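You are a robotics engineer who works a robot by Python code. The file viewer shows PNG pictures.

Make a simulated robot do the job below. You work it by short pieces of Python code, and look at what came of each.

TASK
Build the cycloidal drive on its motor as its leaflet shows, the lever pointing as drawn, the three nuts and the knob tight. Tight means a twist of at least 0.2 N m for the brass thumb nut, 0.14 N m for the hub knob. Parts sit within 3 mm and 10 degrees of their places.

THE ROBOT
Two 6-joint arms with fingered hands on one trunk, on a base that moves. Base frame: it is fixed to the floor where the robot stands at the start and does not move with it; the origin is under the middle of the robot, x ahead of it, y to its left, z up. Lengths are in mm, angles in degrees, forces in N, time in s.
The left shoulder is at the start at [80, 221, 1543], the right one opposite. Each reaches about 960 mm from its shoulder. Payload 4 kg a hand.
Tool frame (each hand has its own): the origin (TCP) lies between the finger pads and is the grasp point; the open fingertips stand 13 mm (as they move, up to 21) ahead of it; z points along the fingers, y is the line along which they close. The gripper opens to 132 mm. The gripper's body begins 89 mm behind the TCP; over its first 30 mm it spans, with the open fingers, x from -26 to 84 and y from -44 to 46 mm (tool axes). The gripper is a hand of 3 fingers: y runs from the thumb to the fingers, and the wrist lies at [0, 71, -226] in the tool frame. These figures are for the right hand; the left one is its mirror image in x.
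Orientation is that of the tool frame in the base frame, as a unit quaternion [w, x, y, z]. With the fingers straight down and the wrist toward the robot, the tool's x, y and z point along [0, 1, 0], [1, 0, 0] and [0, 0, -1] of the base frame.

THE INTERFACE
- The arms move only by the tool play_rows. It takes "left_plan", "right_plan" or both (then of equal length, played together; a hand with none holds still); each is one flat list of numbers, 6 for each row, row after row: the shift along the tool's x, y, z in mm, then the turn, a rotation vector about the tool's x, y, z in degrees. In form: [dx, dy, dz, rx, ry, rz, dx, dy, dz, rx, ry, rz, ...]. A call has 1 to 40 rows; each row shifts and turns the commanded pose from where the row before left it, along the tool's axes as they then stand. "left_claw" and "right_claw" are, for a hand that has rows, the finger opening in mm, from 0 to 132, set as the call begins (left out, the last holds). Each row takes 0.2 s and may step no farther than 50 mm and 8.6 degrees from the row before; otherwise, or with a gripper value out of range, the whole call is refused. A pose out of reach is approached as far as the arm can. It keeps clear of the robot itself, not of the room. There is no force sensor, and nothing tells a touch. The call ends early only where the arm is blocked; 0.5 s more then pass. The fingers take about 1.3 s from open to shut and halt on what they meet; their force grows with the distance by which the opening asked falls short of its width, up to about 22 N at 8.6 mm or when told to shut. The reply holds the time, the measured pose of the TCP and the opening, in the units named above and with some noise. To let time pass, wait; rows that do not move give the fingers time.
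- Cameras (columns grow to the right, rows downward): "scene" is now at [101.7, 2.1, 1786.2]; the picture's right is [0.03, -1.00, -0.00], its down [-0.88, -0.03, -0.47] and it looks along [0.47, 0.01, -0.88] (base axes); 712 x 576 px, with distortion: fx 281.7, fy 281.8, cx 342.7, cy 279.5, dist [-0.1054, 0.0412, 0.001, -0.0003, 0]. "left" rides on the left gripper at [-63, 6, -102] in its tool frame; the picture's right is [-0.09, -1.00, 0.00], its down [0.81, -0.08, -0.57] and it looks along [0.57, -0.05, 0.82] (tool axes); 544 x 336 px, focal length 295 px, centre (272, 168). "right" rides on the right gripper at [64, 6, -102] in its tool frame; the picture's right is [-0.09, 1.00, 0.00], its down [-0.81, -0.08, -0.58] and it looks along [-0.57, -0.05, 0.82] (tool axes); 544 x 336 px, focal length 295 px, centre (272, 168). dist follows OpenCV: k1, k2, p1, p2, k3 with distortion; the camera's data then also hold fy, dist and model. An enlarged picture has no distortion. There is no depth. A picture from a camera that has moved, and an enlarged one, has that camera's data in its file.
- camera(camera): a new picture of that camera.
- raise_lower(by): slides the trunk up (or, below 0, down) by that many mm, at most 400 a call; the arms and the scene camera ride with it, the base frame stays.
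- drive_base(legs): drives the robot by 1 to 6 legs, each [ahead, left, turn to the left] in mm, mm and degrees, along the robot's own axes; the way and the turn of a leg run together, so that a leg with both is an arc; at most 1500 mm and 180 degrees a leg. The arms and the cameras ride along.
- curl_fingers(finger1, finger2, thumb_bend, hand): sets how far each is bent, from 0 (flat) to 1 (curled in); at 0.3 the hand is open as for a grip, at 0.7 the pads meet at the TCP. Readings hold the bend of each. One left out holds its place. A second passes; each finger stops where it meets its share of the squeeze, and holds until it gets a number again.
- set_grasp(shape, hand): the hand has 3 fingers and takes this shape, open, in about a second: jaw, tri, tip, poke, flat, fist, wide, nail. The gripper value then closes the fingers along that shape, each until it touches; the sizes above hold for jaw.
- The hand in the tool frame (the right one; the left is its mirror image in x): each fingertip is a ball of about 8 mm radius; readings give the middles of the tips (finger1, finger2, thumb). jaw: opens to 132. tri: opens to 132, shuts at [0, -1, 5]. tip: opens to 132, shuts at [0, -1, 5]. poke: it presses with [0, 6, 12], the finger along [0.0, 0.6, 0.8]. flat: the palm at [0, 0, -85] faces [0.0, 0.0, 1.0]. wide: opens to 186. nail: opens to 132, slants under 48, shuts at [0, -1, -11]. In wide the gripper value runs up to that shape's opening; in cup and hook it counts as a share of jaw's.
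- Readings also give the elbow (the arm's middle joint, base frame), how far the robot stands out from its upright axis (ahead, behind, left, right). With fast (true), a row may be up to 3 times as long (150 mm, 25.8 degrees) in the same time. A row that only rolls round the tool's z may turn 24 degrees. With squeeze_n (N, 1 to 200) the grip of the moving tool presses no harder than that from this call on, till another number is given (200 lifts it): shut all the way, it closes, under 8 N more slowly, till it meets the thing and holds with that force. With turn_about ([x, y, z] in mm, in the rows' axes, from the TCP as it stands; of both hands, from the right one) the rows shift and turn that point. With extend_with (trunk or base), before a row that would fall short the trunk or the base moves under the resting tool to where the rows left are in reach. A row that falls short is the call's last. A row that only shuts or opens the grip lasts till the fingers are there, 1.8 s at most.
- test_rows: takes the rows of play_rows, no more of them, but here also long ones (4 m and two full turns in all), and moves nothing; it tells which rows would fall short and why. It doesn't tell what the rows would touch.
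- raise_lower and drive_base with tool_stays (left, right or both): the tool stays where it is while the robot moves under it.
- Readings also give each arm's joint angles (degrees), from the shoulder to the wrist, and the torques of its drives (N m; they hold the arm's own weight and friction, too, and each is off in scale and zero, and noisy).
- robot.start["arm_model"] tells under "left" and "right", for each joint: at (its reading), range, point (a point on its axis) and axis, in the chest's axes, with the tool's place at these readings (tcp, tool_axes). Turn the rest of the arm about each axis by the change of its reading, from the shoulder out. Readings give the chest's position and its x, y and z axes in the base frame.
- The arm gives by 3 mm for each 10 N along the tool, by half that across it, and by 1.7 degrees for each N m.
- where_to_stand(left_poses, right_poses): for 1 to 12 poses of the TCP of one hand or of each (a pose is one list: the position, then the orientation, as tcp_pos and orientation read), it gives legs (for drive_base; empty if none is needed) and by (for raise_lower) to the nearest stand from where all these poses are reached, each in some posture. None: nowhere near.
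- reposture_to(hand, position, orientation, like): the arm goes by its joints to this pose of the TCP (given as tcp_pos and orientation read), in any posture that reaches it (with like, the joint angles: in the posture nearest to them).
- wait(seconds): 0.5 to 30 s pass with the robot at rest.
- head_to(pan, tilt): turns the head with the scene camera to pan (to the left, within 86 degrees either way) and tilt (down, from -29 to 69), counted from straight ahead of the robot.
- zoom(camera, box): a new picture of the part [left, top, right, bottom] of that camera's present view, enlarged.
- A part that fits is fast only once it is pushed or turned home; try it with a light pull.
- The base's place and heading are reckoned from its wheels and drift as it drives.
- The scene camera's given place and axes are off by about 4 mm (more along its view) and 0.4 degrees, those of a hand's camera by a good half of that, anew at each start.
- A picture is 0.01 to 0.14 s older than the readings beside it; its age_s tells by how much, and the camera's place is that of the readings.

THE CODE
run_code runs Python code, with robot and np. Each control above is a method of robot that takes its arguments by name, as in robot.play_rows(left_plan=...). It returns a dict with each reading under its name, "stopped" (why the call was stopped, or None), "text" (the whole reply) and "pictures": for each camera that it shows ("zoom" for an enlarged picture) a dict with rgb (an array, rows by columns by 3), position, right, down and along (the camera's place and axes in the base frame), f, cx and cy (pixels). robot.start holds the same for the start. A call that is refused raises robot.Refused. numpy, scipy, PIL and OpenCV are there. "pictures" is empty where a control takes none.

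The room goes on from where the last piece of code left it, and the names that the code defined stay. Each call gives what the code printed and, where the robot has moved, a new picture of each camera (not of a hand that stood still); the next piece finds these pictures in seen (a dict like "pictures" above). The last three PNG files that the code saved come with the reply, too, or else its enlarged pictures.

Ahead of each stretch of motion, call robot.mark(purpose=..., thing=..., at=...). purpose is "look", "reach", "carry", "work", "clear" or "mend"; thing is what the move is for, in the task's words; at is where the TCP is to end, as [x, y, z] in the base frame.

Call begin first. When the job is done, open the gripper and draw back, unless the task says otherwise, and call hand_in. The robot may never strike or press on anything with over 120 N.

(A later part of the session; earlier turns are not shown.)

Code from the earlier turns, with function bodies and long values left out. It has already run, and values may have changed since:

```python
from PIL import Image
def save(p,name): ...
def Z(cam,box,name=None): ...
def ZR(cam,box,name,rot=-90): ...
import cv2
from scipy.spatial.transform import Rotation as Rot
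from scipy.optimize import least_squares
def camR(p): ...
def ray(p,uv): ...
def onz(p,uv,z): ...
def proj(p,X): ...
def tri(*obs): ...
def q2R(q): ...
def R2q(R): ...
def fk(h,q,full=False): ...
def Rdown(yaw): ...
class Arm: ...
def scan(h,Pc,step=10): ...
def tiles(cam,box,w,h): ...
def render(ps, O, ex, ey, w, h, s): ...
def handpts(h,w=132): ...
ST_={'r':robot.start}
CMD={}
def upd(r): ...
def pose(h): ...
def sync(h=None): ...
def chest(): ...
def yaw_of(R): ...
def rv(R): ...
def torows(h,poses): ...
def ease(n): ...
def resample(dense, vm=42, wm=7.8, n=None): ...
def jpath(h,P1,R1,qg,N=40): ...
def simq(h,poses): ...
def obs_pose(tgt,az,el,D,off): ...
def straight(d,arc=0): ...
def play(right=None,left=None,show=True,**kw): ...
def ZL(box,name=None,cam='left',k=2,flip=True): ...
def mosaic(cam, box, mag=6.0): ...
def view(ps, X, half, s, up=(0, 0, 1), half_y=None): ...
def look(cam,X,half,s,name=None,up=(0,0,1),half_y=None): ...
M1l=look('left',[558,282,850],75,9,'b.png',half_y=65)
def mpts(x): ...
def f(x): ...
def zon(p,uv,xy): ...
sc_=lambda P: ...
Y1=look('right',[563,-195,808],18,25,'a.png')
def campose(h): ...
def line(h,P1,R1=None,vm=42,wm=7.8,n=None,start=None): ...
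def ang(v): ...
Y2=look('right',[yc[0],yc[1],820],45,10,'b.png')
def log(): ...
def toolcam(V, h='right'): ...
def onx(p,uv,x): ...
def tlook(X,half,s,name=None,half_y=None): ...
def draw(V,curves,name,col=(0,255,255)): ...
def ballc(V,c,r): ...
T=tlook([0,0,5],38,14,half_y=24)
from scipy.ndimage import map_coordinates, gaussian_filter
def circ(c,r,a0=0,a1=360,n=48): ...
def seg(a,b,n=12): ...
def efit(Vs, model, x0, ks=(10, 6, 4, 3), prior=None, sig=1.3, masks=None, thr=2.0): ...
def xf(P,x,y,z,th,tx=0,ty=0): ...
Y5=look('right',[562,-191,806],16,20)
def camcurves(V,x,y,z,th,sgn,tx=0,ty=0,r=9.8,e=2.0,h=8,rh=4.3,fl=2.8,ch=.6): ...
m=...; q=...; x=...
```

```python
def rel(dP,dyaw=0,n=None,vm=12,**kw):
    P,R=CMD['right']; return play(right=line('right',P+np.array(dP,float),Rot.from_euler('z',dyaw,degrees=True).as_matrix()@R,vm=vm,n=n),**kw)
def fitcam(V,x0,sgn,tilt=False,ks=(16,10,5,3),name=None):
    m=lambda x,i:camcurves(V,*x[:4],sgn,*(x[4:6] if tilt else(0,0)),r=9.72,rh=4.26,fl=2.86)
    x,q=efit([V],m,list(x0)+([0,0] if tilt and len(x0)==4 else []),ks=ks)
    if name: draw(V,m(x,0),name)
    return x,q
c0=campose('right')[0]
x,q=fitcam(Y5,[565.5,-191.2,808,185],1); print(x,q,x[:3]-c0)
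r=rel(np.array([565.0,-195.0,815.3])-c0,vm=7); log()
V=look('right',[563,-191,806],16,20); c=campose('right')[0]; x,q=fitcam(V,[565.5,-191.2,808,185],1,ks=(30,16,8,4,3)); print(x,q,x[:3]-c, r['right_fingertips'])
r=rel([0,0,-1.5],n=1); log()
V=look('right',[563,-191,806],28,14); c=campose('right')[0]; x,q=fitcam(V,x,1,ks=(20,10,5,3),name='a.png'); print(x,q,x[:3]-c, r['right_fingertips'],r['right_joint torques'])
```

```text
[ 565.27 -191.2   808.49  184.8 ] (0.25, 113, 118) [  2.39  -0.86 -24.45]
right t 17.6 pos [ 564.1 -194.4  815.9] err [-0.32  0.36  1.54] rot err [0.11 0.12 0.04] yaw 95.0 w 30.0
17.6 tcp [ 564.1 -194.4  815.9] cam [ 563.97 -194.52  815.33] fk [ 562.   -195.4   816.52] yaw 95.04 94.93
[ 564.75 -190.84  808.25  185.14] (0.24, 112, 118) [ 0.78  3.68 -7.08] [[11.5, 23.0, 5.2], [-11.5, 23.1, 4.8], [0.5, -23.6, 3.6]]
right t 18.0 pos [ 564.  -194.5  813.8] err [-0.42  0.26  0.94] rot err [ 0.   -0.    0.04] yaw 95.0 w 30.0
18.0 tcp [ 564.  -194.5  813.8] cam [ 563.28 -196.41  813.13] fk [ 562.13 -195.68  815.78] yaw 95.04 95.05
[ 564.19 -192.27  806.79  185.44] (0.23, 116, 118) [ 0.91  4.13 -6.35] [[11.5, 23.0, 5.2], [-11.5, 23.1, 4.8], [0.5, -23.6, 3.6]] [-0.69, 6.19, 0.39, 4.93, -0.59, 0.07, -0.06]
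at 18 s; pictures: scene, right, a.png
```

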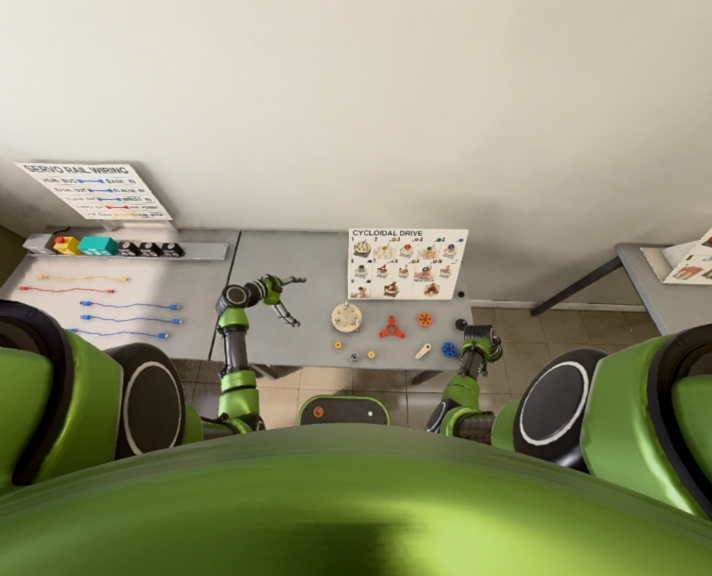

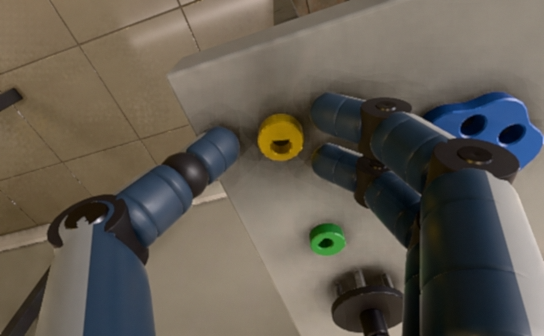

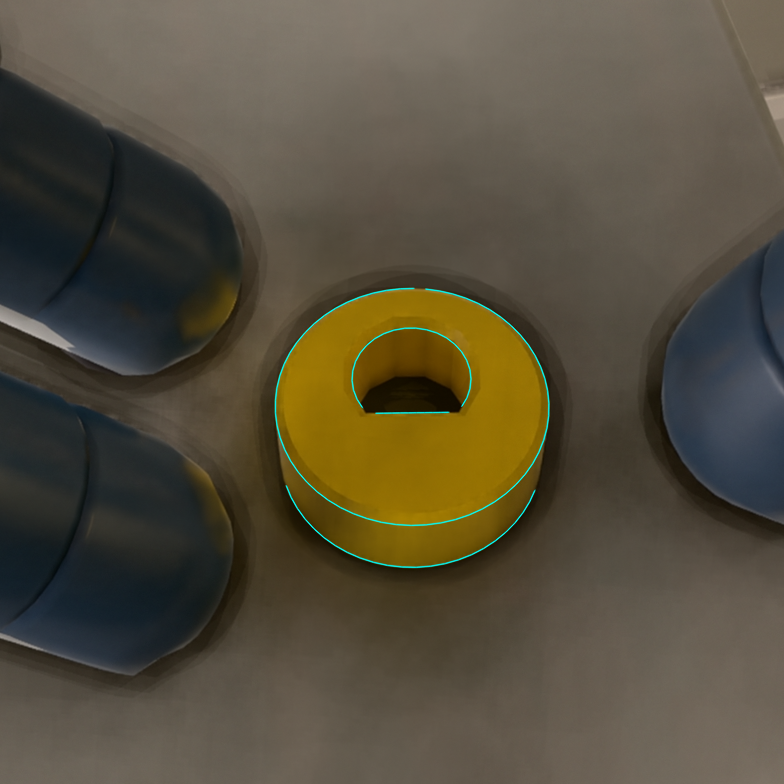

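```python
def grip(w,sq=None,n=1):
    kw={'squeeze_n':sq} if sq else {}
    r=play(right=[CMD['right']]*n,right_claw=w,**kw); print(r['right_fingertips'],r['right_bend']); return r
r=grip(0,10)
V=look('right',[563,-191,806],28,14); c=campose('right')[0]; x,q=fitcam(V,x,1,ks=(20,10,5,3)); print(x,q,x[:3]-c)
robot.mark(purpose='carry',thing='yellow cam',at=[556,288,895])
r=rel([0,0,30],vm=10); print(r['right_fingertips'])
T=tlook([0,2,8],28,14); save(T,'a.png')
```

```text
right t 19.8 pos [ 564.4 -194.4  813.9] err [-0.02  0.36  1.04] rot err [ 0.   -0.    0.04] yaw 95.0 w 9.9
[[12.5, 13.3, 4.9], [-12.2, 14.1, 5.3], [-0.2, -12.1, 4.2]] [0.67, 0.67, 0.67]
[ 563.78 -191.42  806.81  183.25] (0.23, 80, 118) [ 0.16  4.84 -6.45]
right t 21.6 pos [ 563.9 -194.3  843.7] err [-0.52  0.46  0.84] rot err [ 0.   -0.    0.04] yaw 95.0 w 0.0
[[12.2, 5.2, 3.9], [-12.3, 5.2, 5.2], [-0.1, -3.1, 3.3]]
at 22 s; pictures: scene, right, a.png
```

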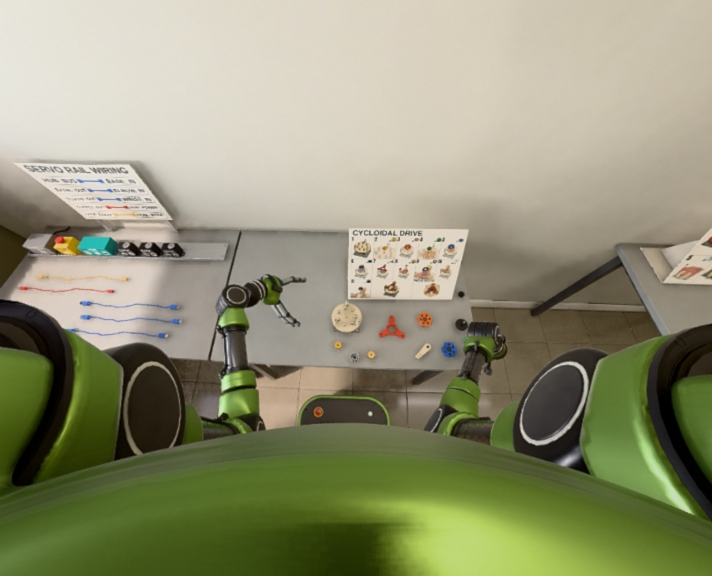

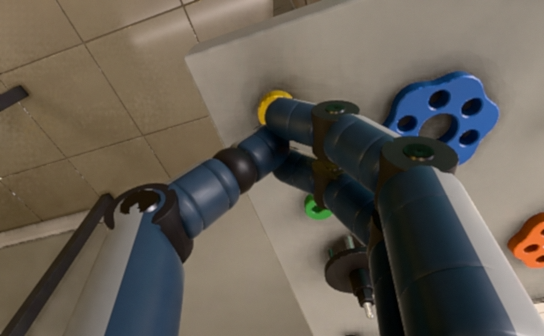

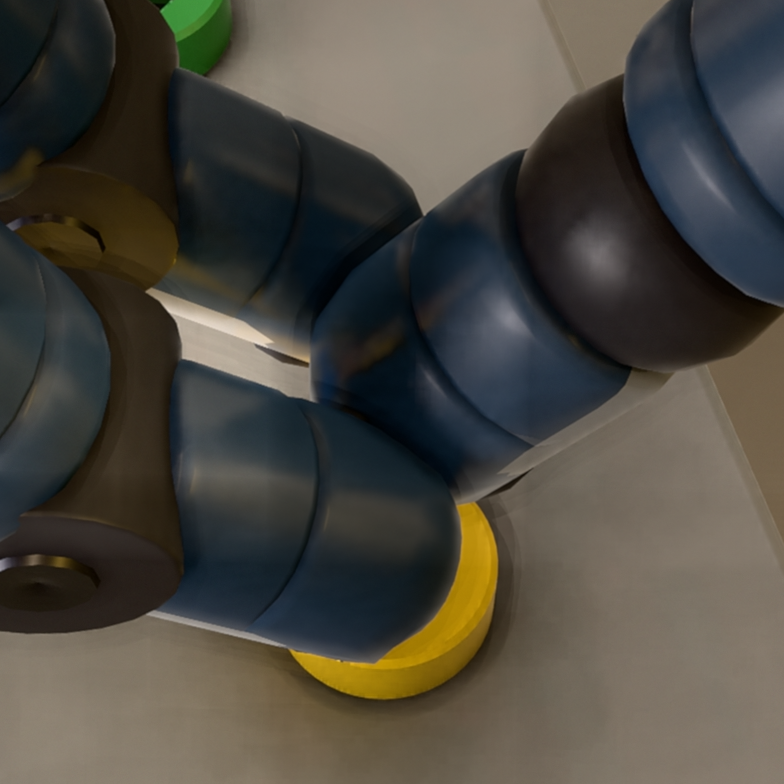

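```python
robot.mark(purpose='mend',thing='yellow cam (grip it lower)',at=[564,-194,810])
P,R=CMD['right']
r=play(right=line('right',P+[0,0,-32],vm=7),right_claw=28,squeeze_n=200)
def relcam(x,sgn=1,name=None):
    V=look('right',x[:3]-[2,0,2],24,14); c=campose('right')[0]; x,q=fitcam(V,x,sgn,ks=(40,20,10,5,3),name=name); print('fit',x,q,'rel',x[:3]-c,'cmd z',CMD['right'][0][2].round(2),ST_['r']['right_fingertips'],ST_['r']['right_joint torques']); return x
x=relcam(np.array([564.5,-191.2,807.5,184]),name='a.png')
```

```text
right t 23.3 pos [ 563.9 -194.9  813.9] err [-0.52 -0.14  3.04] rot err [-0.    0.11  0.04] yaw 95.0 w 27.8
fit [ 565.31 -192.89  808.66  182.1 ] (0.2, 115, 118) rel [ 0.69  3.14 -6.09] cmd z 810.86 [[12.1, 22.5, 4.9], [-12.2, 22.2, 5.8], [0.0, -23.2, 4.6]] [-1.56, 5.45, 0.4, 4.1, -0.09, 0.36, 0.09]
at 23 s; pictures: scene, right, a.png
```

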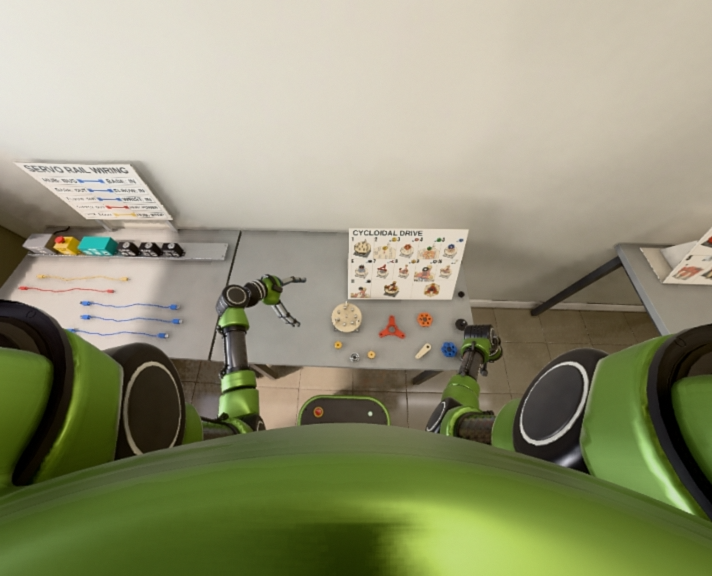

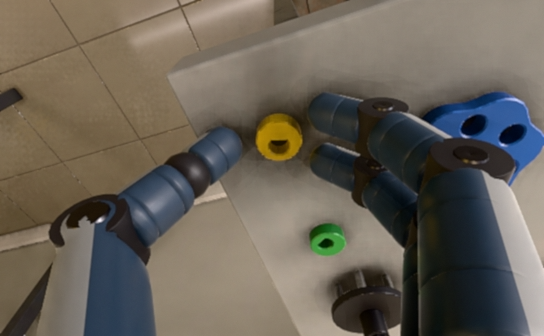

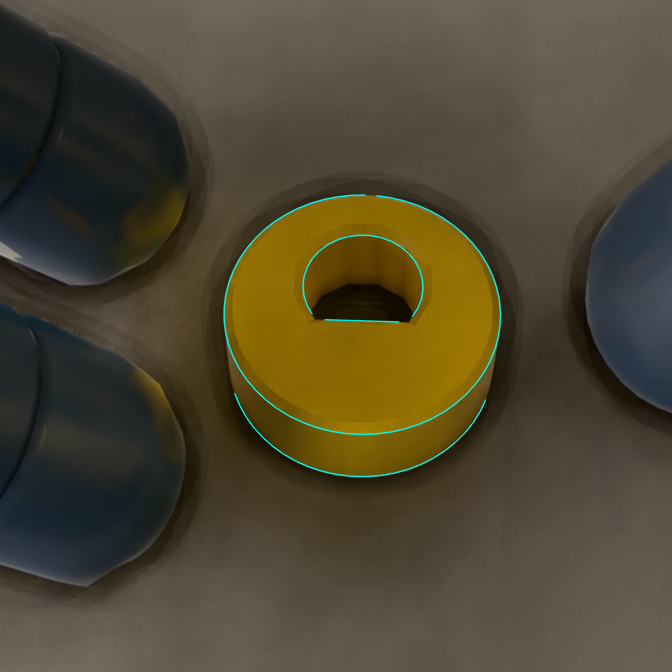

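```python
r=rel([0,0.5,1.4],n=1)
r=grip(0,4)
T=tlook([0,2,8],26,16); save(T,'a.png')
r=rel([0,0,5],n=2); print(r['right_fingertips'])
T=tlook([0,2,8],26,16); save(T,'b.png')
```

```text
right t 23.9 pos [ 564.3 -194.7  813.8] err [-0.12 -0.44  1.54] rot err [-0.    0.11  0.27] yaw 95.3 w 28.5
right t 24.8 pos [ 566.  -194.4  814. ] err [ 1.58 -0.14  1.74] rot err [-0.11 -0.    0.27] yaw 95.3 w 16.3
[[12.2, 14.8, 5.3], [-12.4, 13.8, 4.9], [0.1, -17.4, 4.5]] [0.66, 0.66, 0.65]
right t 25.6 pos [ 564.2 -194.5  816.4] err [-0.22 -0.24 -0.86] rot err [ 0.   -0.11  0.04] yaw 95.0 w 11.2
[[12.2, 12.1, 4.8], [-12.3, 10.8, 3.8], [0.1, -13.4, 2.6]]
at 26 s; pictures: scene, right, a.png, b.png
```

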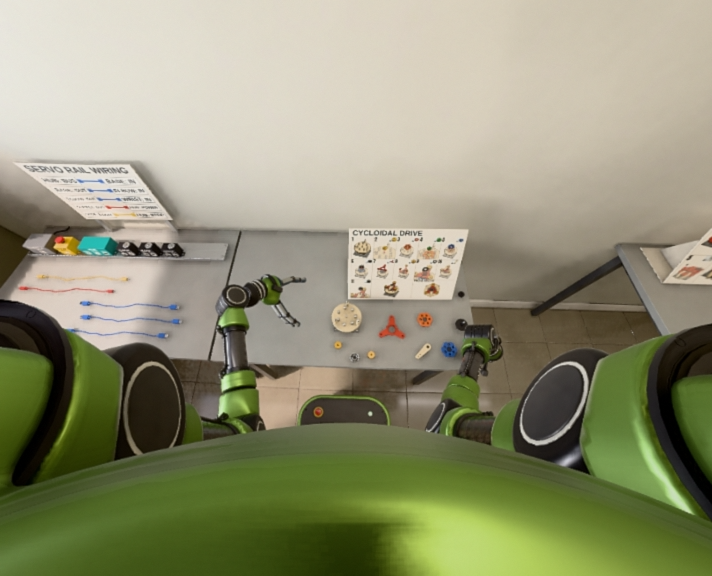

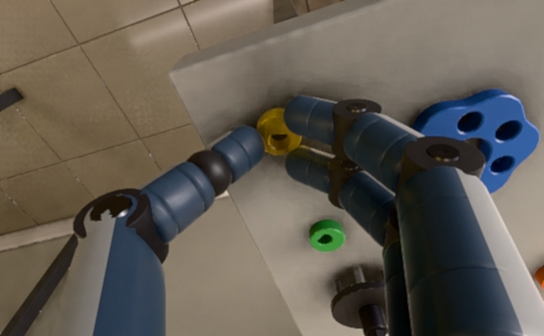

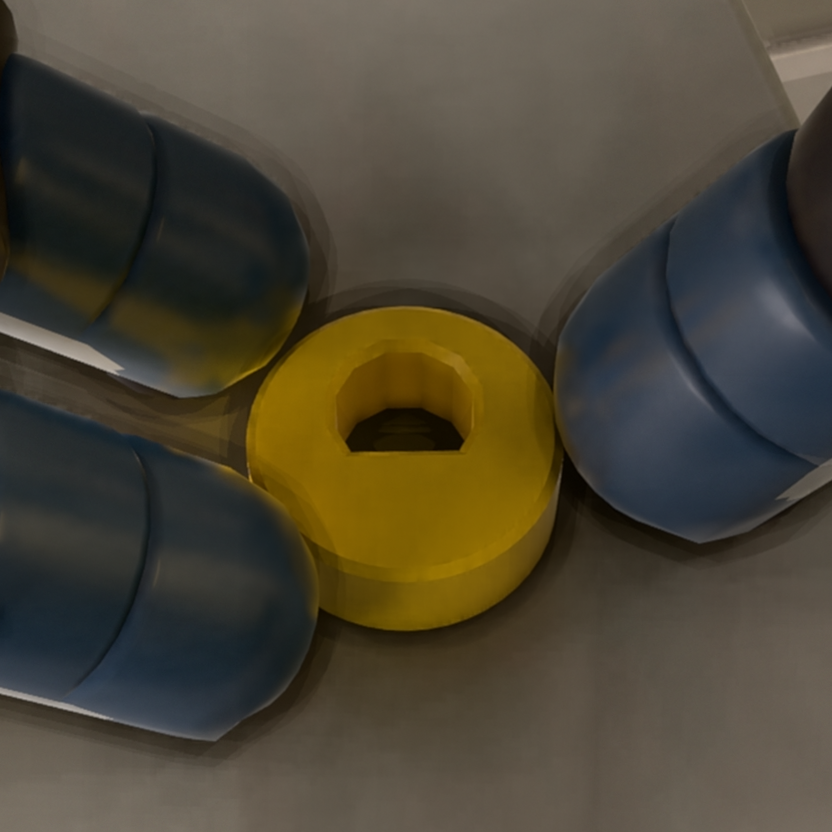

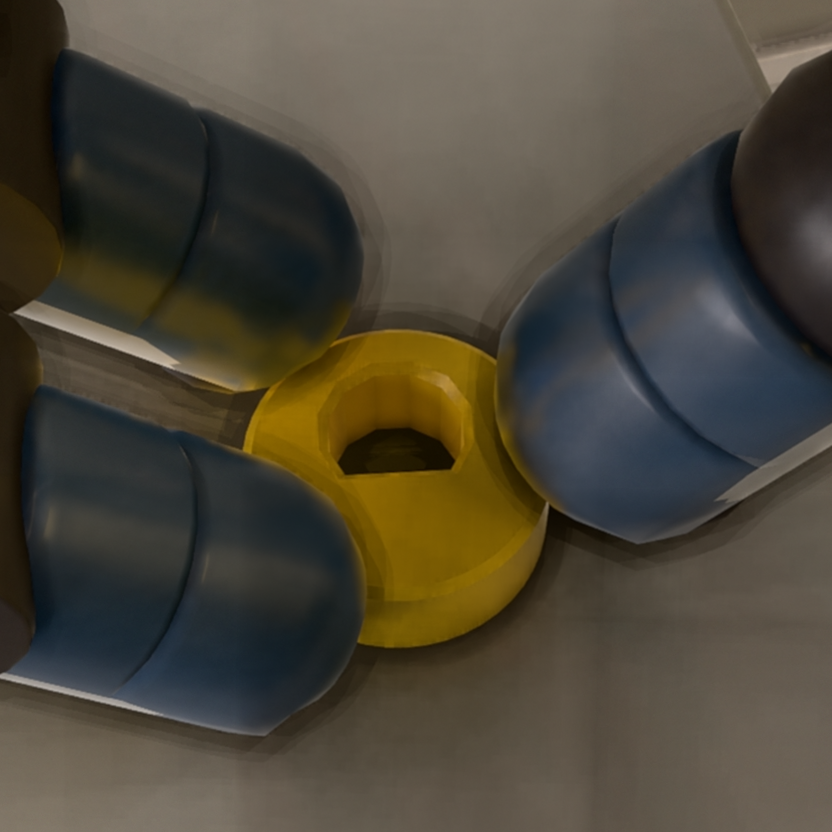

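```python
p=toolcam(robot.camera(camera='right')['pictures']['right'])
p=dict(p,position=p['position']+[-1.2,-1.4,-.7])
print('tip near',onx(p,(338,133),12),'far',onx(p,(337,185),-12),'thumb',onx(p,(214,171),0))
print('DIP',onx(p,(411,115),22),'PIP',onx(p,(537,166),23),'IP',onx(p,(163,201),0),'MCP',onx(p,(33,238),11))
```

```text
tip near [ 12.    22.86 -12.29] far [-12.    23.57 -11.15] thumb [  0.   -23.09 -12.4 ]
DIP [ 22.    41.86 -22.85] PIP [ 23.    56.16 -52.39] IP [  0.   -38.01 -27.81] MCP [ 11.   -60.85 -51.85]
at 26 s; pictures: none, as the robot has not moved
```

```python
P,R=CMD['right']
r=play(right=line('right',P+[0,0,14],Rdown(85),vm=10),right_claw=34,squeeze_n=200)
r=upd(robot.set_grasp(shape='nail',hand='right'))
r=play(right=line('right',P+[0,0,4],Rdown(73),n=7),right_claw=30); print(r['right_fingertips'])
x=relcam(np.array([565,-191.5,807.5,183]),name='a.png'); log()
```

```text
right t 26.6 pos [ 564.3 -194.7  831.6] err [-0.12 -0.44  0.34] rot err [-0.    0.    0.19] yaw 85.2 w 32.5
right t 29.5 pos [ 564.1 -193.8  822.7] err [-0.32  0.46  1.44] rot err [-0.   -0.    0.09] yaw 73.1 w 31.0
[[12.4, 23.8, -11.2], [-12.1, 22.2, -10.8], [-0.5, -21.5, -13.1]]
fit [ 564.23 -191.43  808.08  183.9 ] (0.25, 115, 118) rel [ -0.13   3.5  -14.19] cmd z 821.26 [[12.4, 23.8, -11.2], [-12.1, 22.2, -10.8], [-0.5, -21.5, -13.1]] [-0.95, 7.55, 0.24, 5.35, -0.71, -0.3, -0.07]
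29.5 tcp [ 564.1 -193.8  822.7] cam [ 564.37 -194.93  822.28] fk [ 562.96 -195.85  823.7 ] yaw 73.09 72.81
at 30 s; pictures: scene, right, a.png
```

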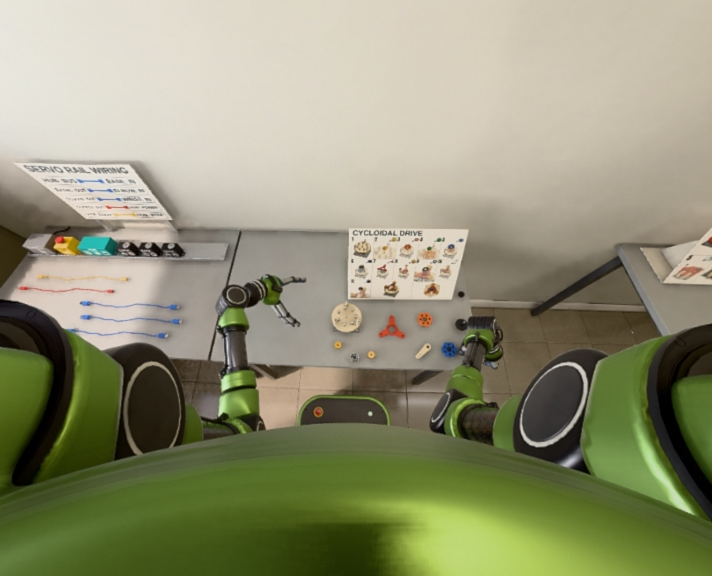

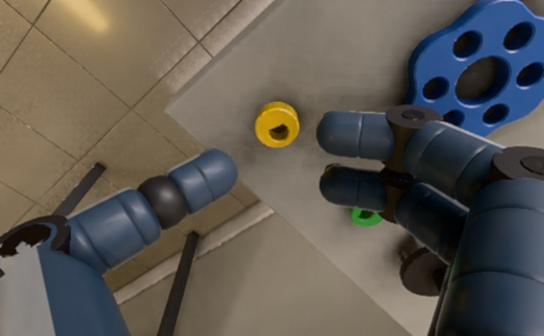

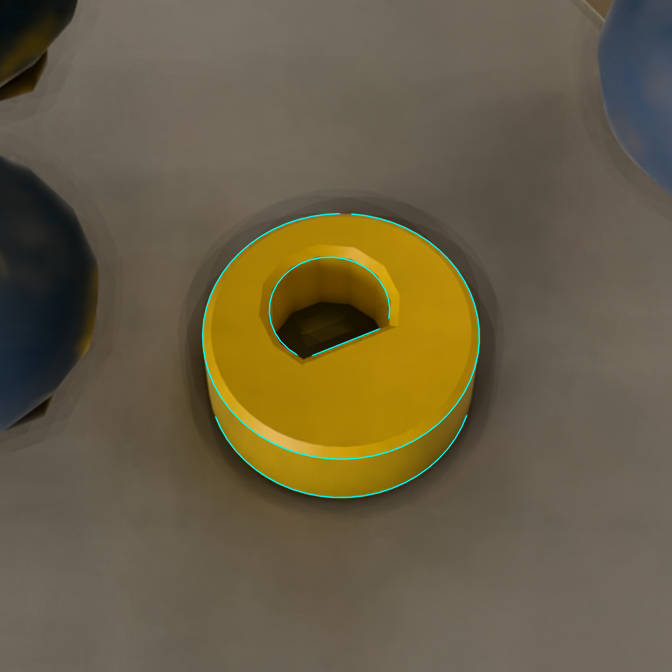

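```python
def to_tool(X): P,R=campose('right'); return R.T@(np.array(X,float)-P)
def shift_for(X,want):
    P,R=campose('right'); return R@(to_tool(X)-np.array(want,float))
cen=x[:3]+2*np.array([np.cos(np.radians(x[3])),np.sin(np.radians(x[3])),0])
d=shift_for(cen-[0,0,8],[1.0,3.7,-2.9]); print(d)
r=rel(d,vm=8)
x=relcam(x)
r=grip(0,5)
r=upd(robot.wait(seconds=0.6)); print(r['right_fingertips'],r['right_width'])
T=tlook([0,2,-8],26,16); save(T,'a.png')
```

```text
[ -2.27  -0.46 -25.09]
right t 31.2 pos [ 561.9 -195.2  798.4] err [-0.25 -0.48  2.23] rot err [-0.32  0.16 -0.02] yaw 73.0 w 29.6
fit [ 563.6  -191.45  808.69  183.81] (0.24, 115, 118) rel [ 1.92  4.78 10.01] cmd z 796.17 [[12.2, 23.4, -10.7], [-12.1, 22.2, -10.8], [0.2, -24.1, -11.4]] [-1.42, 7.21, 0.32, 4.07, -0.17, -0.03, -0.02]
right t 32.6 pos [ 562.6 -194.6  797.4] err [0.45 0.12 1.23] rot err [-0.21  0.15 -0.02] yaw 73.0 w 12.1
[[11.8, 13.4, -10.3], [-12.3, 12.7, -11.7], [-0.3, -15.2, -12.9]] [0.72, 0.72, 0.52]
[[11.8, 13.4, -10.3], [-12.3, 12.7, -11.7], [-0.3, -15.2, -12.9]] 12.2
at 33 s; pictures: scene, right, a.png
```

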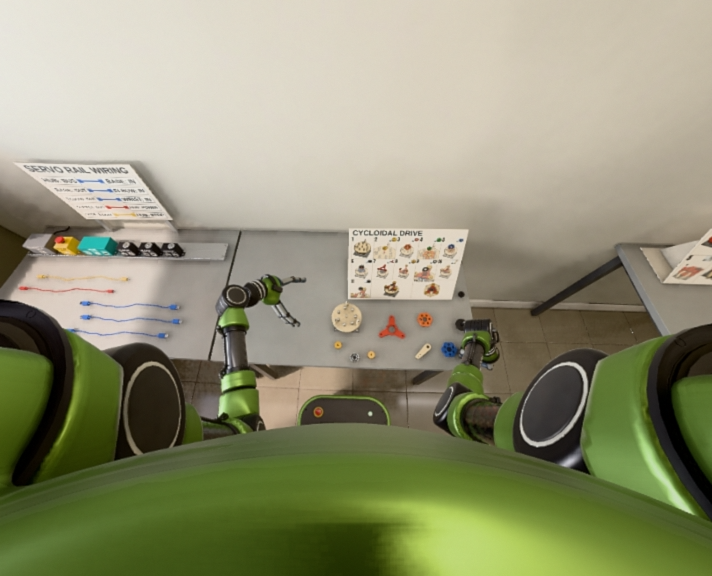

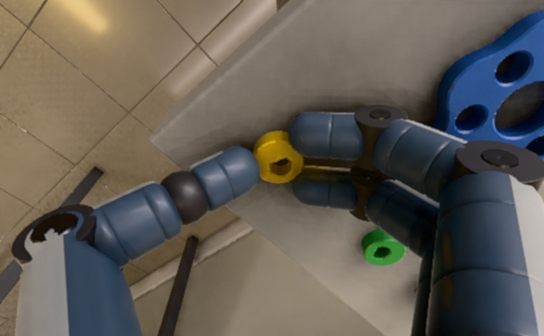

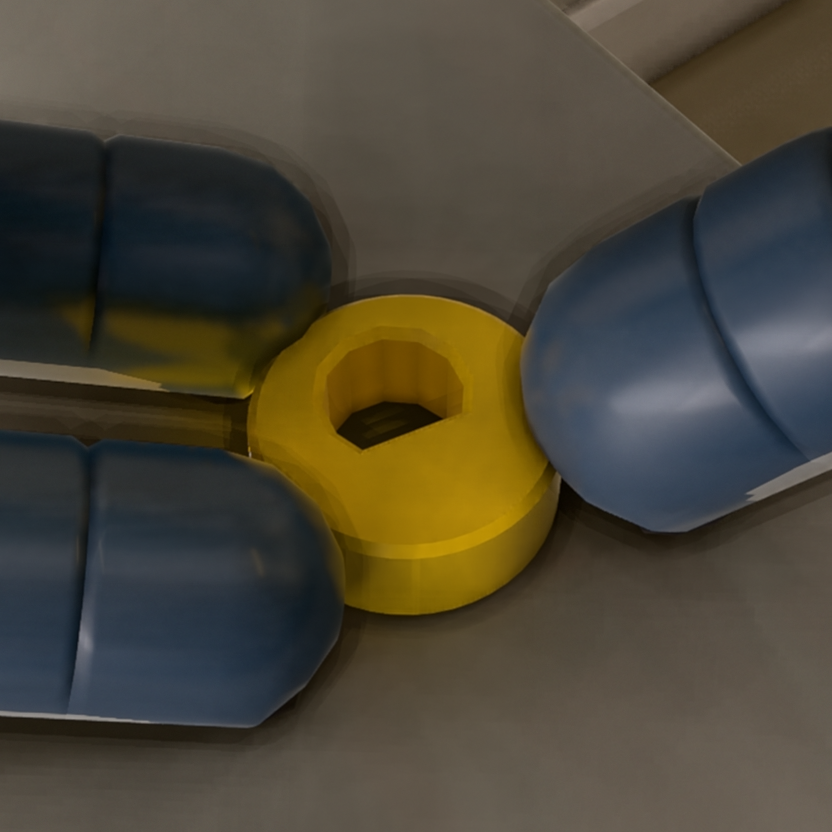

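```python
robot.mark(purpose='carry',thing='yellow cam',at=[556,288,880])
r=rel([0,0,9],n=1); print(r['right_fingertips'])
T=tlook([0,2,-8],26,16); save(T,'a.png')
```

```text
right t 34.0 pos [ 560.4 -195.4  805.9] err [-1.75 -0.68  0.73] rot err [ 0.02  0.11 -0.14] yaw 72.9 w 12.2
[[11.8, 13.4, -10.3], [-12.3, 12.7, -11.7], [-0.3, -15.2, -12.9]]
at 34 s; pictures: scene, right, a.png
```

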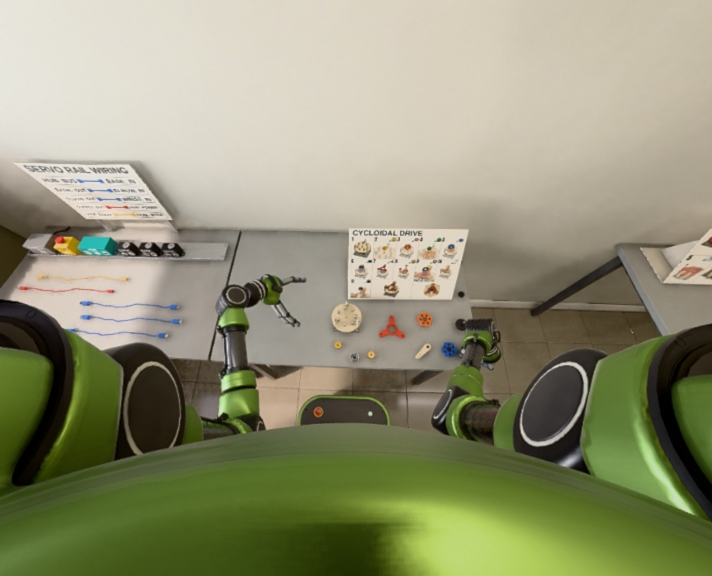

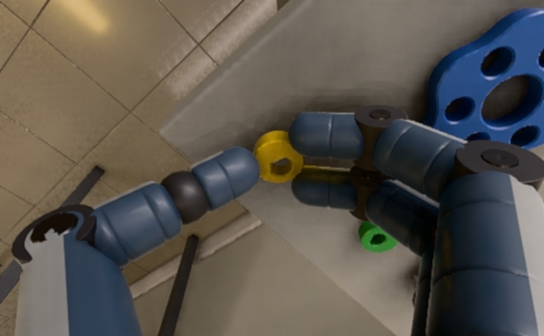

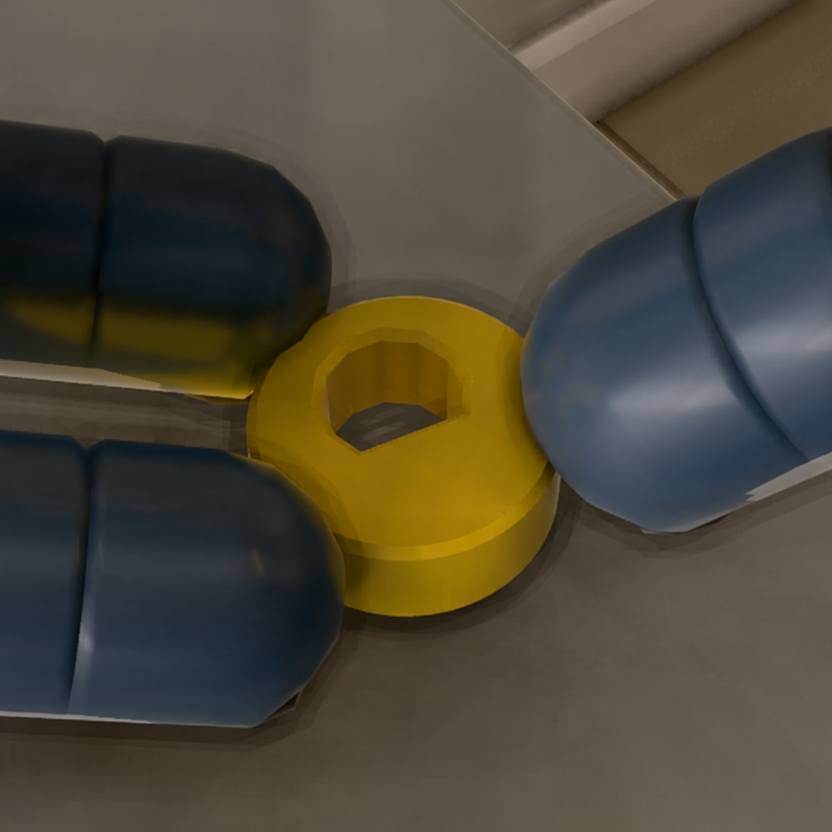

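```python
def flipz(T):  # tool-frame picture -> frame with z up, x=tool y, y=tool x (so that angles count like yaw offsets)
    M=np.array([[0,1,0],[1,0,0],[0,0,-1.]]); return dict(T,position=M@T['position'],right=M@T['right'],down=M@T['down'],along=M@T['along'])
F=flipz(T); xin,q=fitcam(F,[5.7,-0.8,10,111],1,tilt=False,ks=(14,8,4,3)); print(xin,q)
xt,q=fitcam(F,xin,1,tilt=True,ks=(5,3,3)); print(xt,q)
def sil(V,c,r,z0,z1,n=8):
    d=np.array(c[:2])-V['position'][:2]; D=np.linalg.norm(d); d/=D; nn=np.array([-d[1],d[0]]); s=r/D; cs=np.sqrt(1-s*s)
    return [seg(np.r_[c[:2]+r*(k*nn*cs-d*s),z0],np.r_[c[:2]+r*(k*nn*cs-d*s),z1],n) for k in(1,-1)]
G=dict(Rp=33,Rs=47,hp=18,hs=39.2,hpost=22,hsh=15.3,Rpl=55,rp=4.85,rt=3.7,rsh=3.8,rpost=6,rst=2.95,rstt=1.9)
def motor(V,x,y,z,th,g=None,parts='plate pins studs shaft'):
    g=g or G; C=[]; c0=np.array([x,y,z]); U=lambda a,r:np.array([x+r*np.cos(np.radians(th+a)),y+r*np.sin(np.radians(th+a)),z])
    if 'plate' in parts: C.append(circ(c0,g['Rpl'],0,357,120))
    if 'pins' in parts:
        for k in range(7):
            c=U(k*360/7,g['Rp']); C.append(circ(c+[0,0,g['hp']],g['rt'],0,340,14)); C+=sil(V,c,g['rp'],z+9,z+g['hp']-2,5)
    if 'studs' in parts:
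        for a in(90,210,330):
            c=U(a,g['Rs']); C.append(circ(c+[0,0,g['hs']],g['rstt'],0,330,10)); C+=sil(V,c,g['rpost'],z+6,z+g['hpost']-2,7)+sil(V,c,g['rst'],z+g['hpost']+9,z+g['hs']-2,5)
    if 'shaft' in parts: C.append(circ(c0+[0,0,g['hsh']],g['rsh']-1.1,th+60,th+300,10))
    return C
keys=[k for k in G if k!='Rp']
def m(x,i):
    g=dict(G,**dict(zip(keys,x[4:4+len(keys)])))
    return motor(M1l,*x[:4],g)
x0=[554.7,291.9,858.4,-73.08]+[G[k] for k in keys]
x,q=efit([M1l],m,x0,ks=(10,6,4,3),thr=1.5); print(x[:4],dict(zip(keys,x[4:].round(2).tolist())),q)
draw(M1l,m(x,0),'a.png',(255,0,255)); xm=x
```

```text
[ 4.24 -1.51  8.96 93.43] (0.64, 32, 118)
[ 4.22 -1.08  9.63 91.7   0.34 -1.58] (0.67, 29, 118)
[554.96 291.7  858.03 -73.06] {'Rs': 46.95, 'hp': 18.03, 'hs': 39.42, 'hpost': 4005.61, 'hsh': 15.66, 'Rpl': 54.55, 'rp': 4.91, 'rt': 3.62, 'rsh': 4.05, 'rpost': 5.95, 'rst': 2.88, 'rstt': 1.96} (0.51, 263, 400)
at 34 s; pictures: a.png
```

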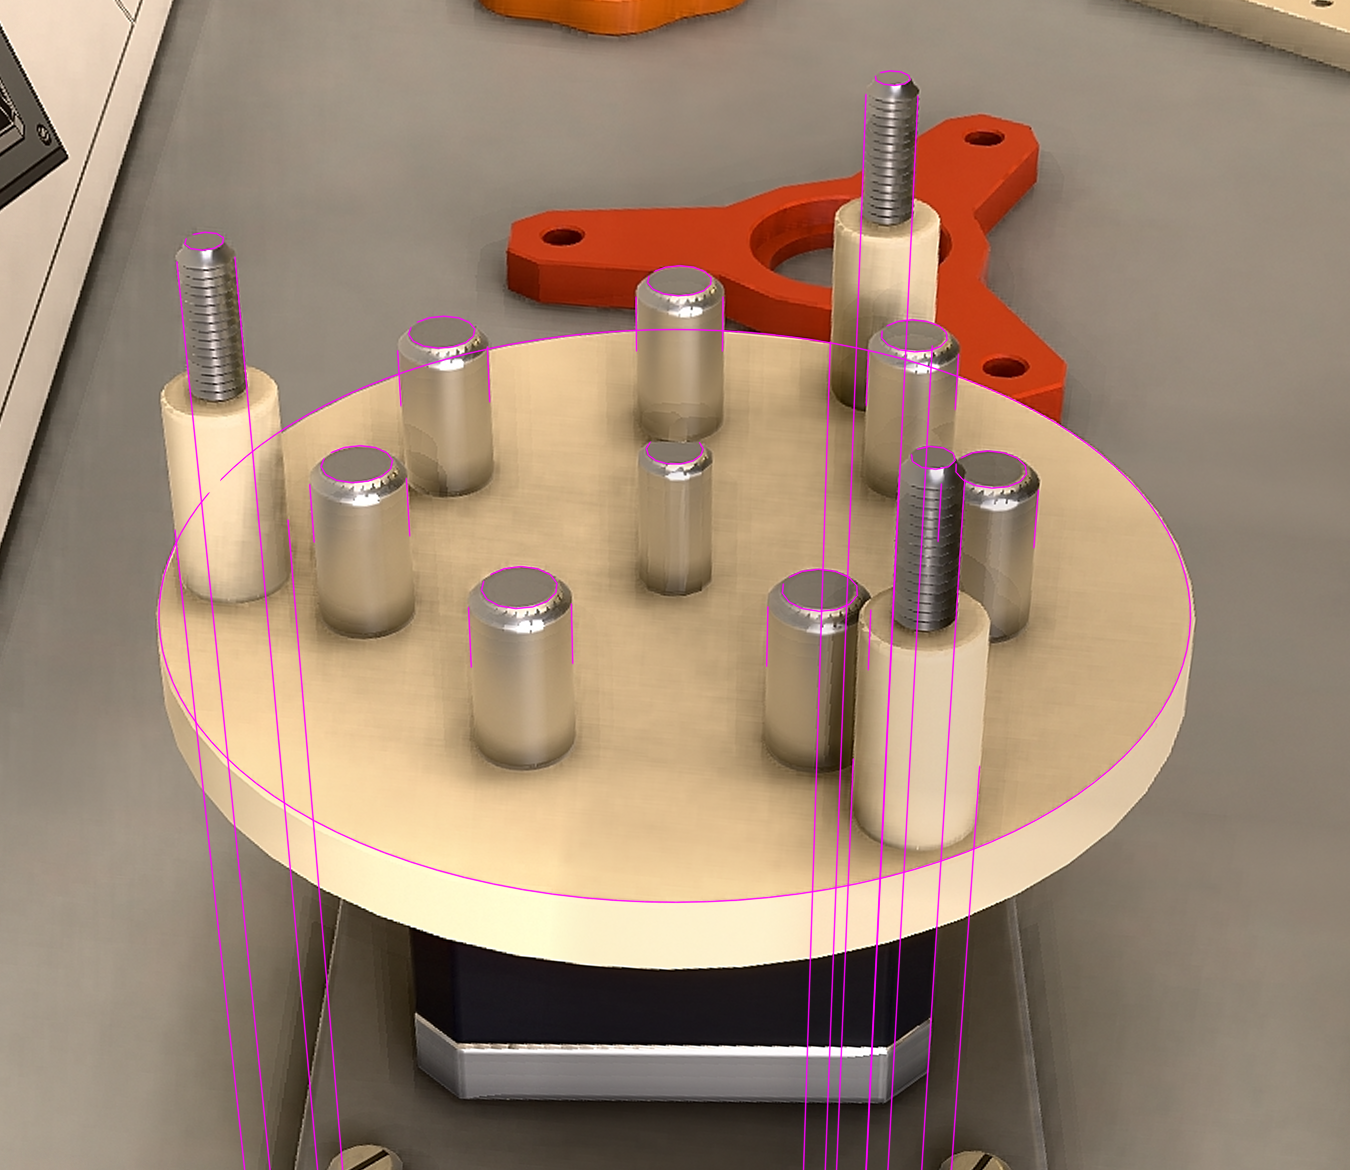

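```python
G.update(Rs=47,hp=18,hs=39.45,hpost=22.5,hsh=15.7,Rpl=54.6,rp=4.92,rt=3.62,rsh=4.05,rpost=5.95,rst=2.9,rstt=1.96)
OFF=np.array([1.2,1.4,.7])
def fingerballs():
    r=ST_['r']; tp=np.array(r['right_fingertips'],float); nail=r['right_shape']=='nail' and r['right_width']<48; B=[]
    for i,t in enumerate(tp):
        if i<2: ch=[t,t+([0,19,-12] if nail else[0,15,-16]),t+([0,33,-42] if nail else[0,22,-50]),[t[0],45,-100]]
        else: ch=[t,t+([0,-14.5,-15] if nail else[0,-10,-15]),t+([0,-37,-39] if nail else[0,-32,-48]),[0,-45,-100]]
        for a,b,r0,r1 in zip(ch[:-1],ch[1:],(8.8,11,12),(11,12,13)):
            for s in np.linspace(0,1,9): B.append(np.r_[np.array(a)*(1-s)+np.array(b)*s+OFF,r0+(r1-r0)*s**3])
    return np.array(B)
def fmask(V,frame='base',grow=0.4):
    B=fingerballs(); X=B[:,:3]
    if frame=='base': P,R=campose('right'); X=X@R.T+P
    elif frame=='F': X=X[:,[1,0,2]]*[1,1,-1]
    m=np.zeros(V['rgb'].shape[:2],np.uint8)
    for c,r in zip(X,B[:,3]):
        if (c-V['position'])@V['along']<r+8: continue
        uv=proj(V,ballc(V,c,r+grow))
        if np.abs(uv).max()<2e4: cv2.fillConvexPoly(m,np.round(uv).astype(np.int32),1)
    V['mask']=m>0; return V
import inspect
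def efit(Vs,model,x0,ks=(10,6,4,3),prior=None,sig=1.3,thr=2.0):
    x=np.array(x0,float); Gs=[gaussian_filter(V['rgb'].astype(float),(sig,sig,0)) for V in Vs]
    for k in ks:
        obs=[]
        for i,V in enumerate(Vs):
            U=[proj(V,c) for c in model(x,i)]; Tn=np.vstack([np.gradient(u,axis=0) for u in U]); U=np.vstack(U)
            Tn/=np.linalg.norm(Tn,axis=1)[:,None]+1e-9; N=np.c_[-Tn[:,1],Tn[:,0]]
            s=np.arange(-k-1,k+1.01,.25); prof=0
            for o in(-2,0,2):
                Q=U[:,None]+s[None,:,None]*N[:,None]+o*Tn[:,None]
                prof=prof+np.stack([map_coordinates(Gs[i][...,c],[Q[...,1],Q[...,0]],order=1,mode='nearest') for c in range(3)],-1)/3
            g=np.linalg.norm(prof[:,8:]-prof[:,:-8],axis=-1)/2; ss=s[4:-4]; ar=np.arange(len(U))
            j=np.argmax(np.sqrt(g)*np.exp(-.5*(ss/k/1.2)**2)[None],1)
            for _ in range(12):
                up=g[ar,np.minimum(j+1,len(ss)-1)]>g[ar,j]; dn=g[ar,np.maximum(j-1,0)]>g[ar,j]; j=j+up-(dn&~up)
            gm=g[ar,j]; H,W=V['rgb'].shape[:2]; E=U+ss[j][:,None]*N
            vis=(U[:,0]>3)*(U[:,0]<W-3)*(U[:,1]>3)*(U[:,1]<H-3)
            if 'mask' in V:
                for A_ in(U,E): vis=vis*~V['mask'][np.clip(A_[:,1],0,H-1).astype(int),np.clip(A_[:,0],0,W-1).astype(int)]
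            obs.append((E,N,(gm>thr)*(j>0)*(j<len(ss)-1)*np.minimum(1,gm/(3*thr))*vis,vis))
        def f(y):
            r=[((np.vstack([proj(V,c) for c in model(y,i)])-obs[i][0])*obs[i][1]).sum(1)*obs[i][2] for i,V in enumerate(Vs)]
            if prior is not None: r.append((y-np.array(x0))/np.array(prior))
            return np.concatenate(r)
        o=least_squares(lambda d:f(x+d),np.zeros(len(x)),loss='cauchy' if k<8 else 'soft_l1',f_scale=max(1,k/3),diff_step=None,x_scale=1.0,max_nfev=30); x=x+o.x
    n=sum(len(b[2]) for b in obs); w=np.concatenate([b[2] for b in obs])>0; res=o.fun[:n][w]
    return x,(round(float(np.median(np.abs(res))),2),int((np.abs(res)<1.5).sum()),int(sum(b[3].sum() for b in obs)))
F=fmask(flipz(T),'F'); xin,q=fitcam(F,[5.1,-0.4,10,111],1,ks=(20,12,6,3),name='a.png'); print(xin,q)
xt,q=fitcam(F,xin,1,tilt=True,ks=(5,3,3)); print(xt,q)
```

```text
[  3.48  -0.    10.84 110.84] (0.37, 75, 78)
[  3.5   -0.07  10.72 110.54  -0.16   0.62] (0.29, 76, 79)
at 34 s; pictures: a.png
```

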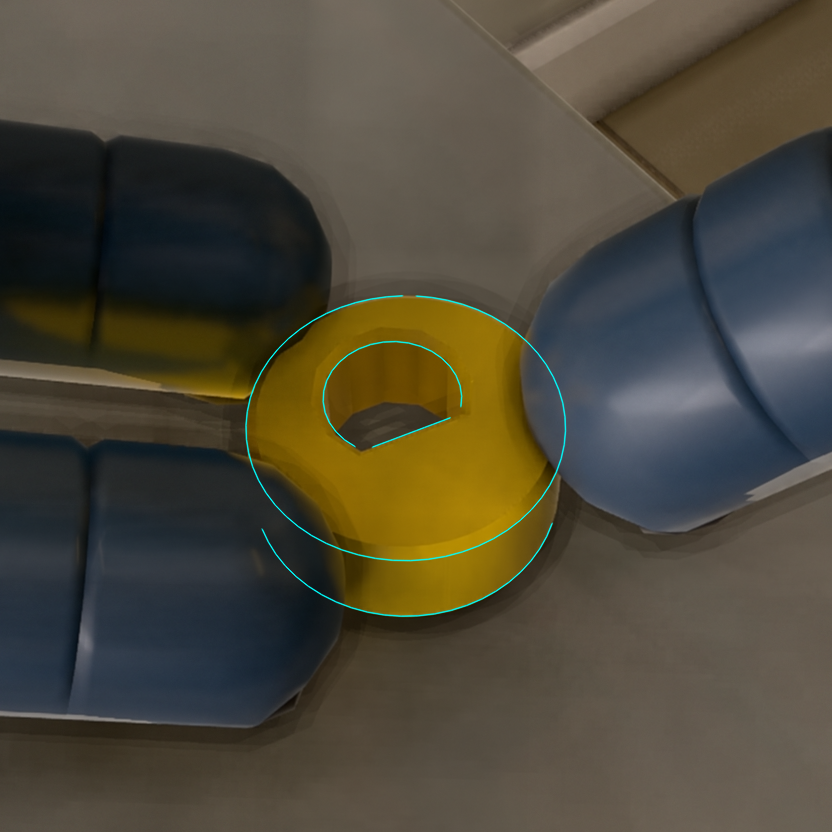

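```python
def Rz(a): return Rot.from_euler('z',a,degrees=True).as_matrix()
def arcpath(P1,dyaw,ztop,up=.25,down=.25,h='right',N=120,R1=None):
    P0,R0=CMD[h]; P1=np.array(P1,float); out=[]; ss=lambda t:(lambda u:u*u*(3-2*u))(np.clip(t,0,1))
    for s in np.linspace(0,1,N+1):
        a=ss((s-up*.35)/(1-up*.35-down*.6)); z=P0[2]+(ztop-P0[2])*np.sin(np.clip(s/up,0,1)*np.pi/2)+(P1[2]-ztop)*(1-np.cos(np.clip((s-1+down)/down,0,1)*np.pi/2))
        R=Rz(dyaw*a)@R0
        if R1 is not None: R=Rot.from_rotvec(a*rv(R1@(Rz(dyaw)@R0).T),degrees=True).as_matrix()@R
        out.append((np.r_[P0[:2]+(P1[:2]-P0[:2])*a,z],R))
    return out
def check(ps,h='right'):
    t=robot.test_rows(**{h+'_plan':torows(h,ps)}); ok='every row is in reach' in t['text']; 
    if not ok: print(t['text'])
    return ok
MC=np.array([556.,288.,858.]); MTH=-73.06
yaw=MTH-110.7+360; Pt=MC+[0,0,15.7+8+20]-Rz(yaw)@np.array([3.5,0,10.7])
ps=resample(arcpath(Pt,yaw-73,915,up=.35,down=.15),vm=36); print(len(ps),Pt); Q=simq('right',ps); print(Q[::4].round(0))
if check(ps):
    r=play(right=ps); print(r['right_fingertips'])
    Vr=look('right',MC+[0,0,22],62,8,'a.png'); Vl=look('left',MC+[0,0,28],62,8,'b.png',half_y=45)
```

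```text
19 [559.49 287.77 891.  ]
[[  32.   -0.   67.  -42.  -73.  -73.    0.]
 [  23.  -10.   94.  -40.  -85.  -86.    0.]
 [  -4.  -13.   97.  -40.  -83.  -89.    0.]
 [ -25.   -7.   92.  -40.  -78.  -96.    0.]
 [ -38.    4.   80.  -37.  -67. -110.    0.]]
right t 38.8 pos [558.7 287.2 892.1] err [-0.79 -0.57  1.1 ] rot err [0.09 0.24 0.03] yaw 176.3 w 10.6
[[11.8, 13.4, -10.3], [-12.3, 12.7, -11.7], [-0.1, -15.0, -10.9]]
at 39 s; pictures: scene, right, a.png, b.png
```

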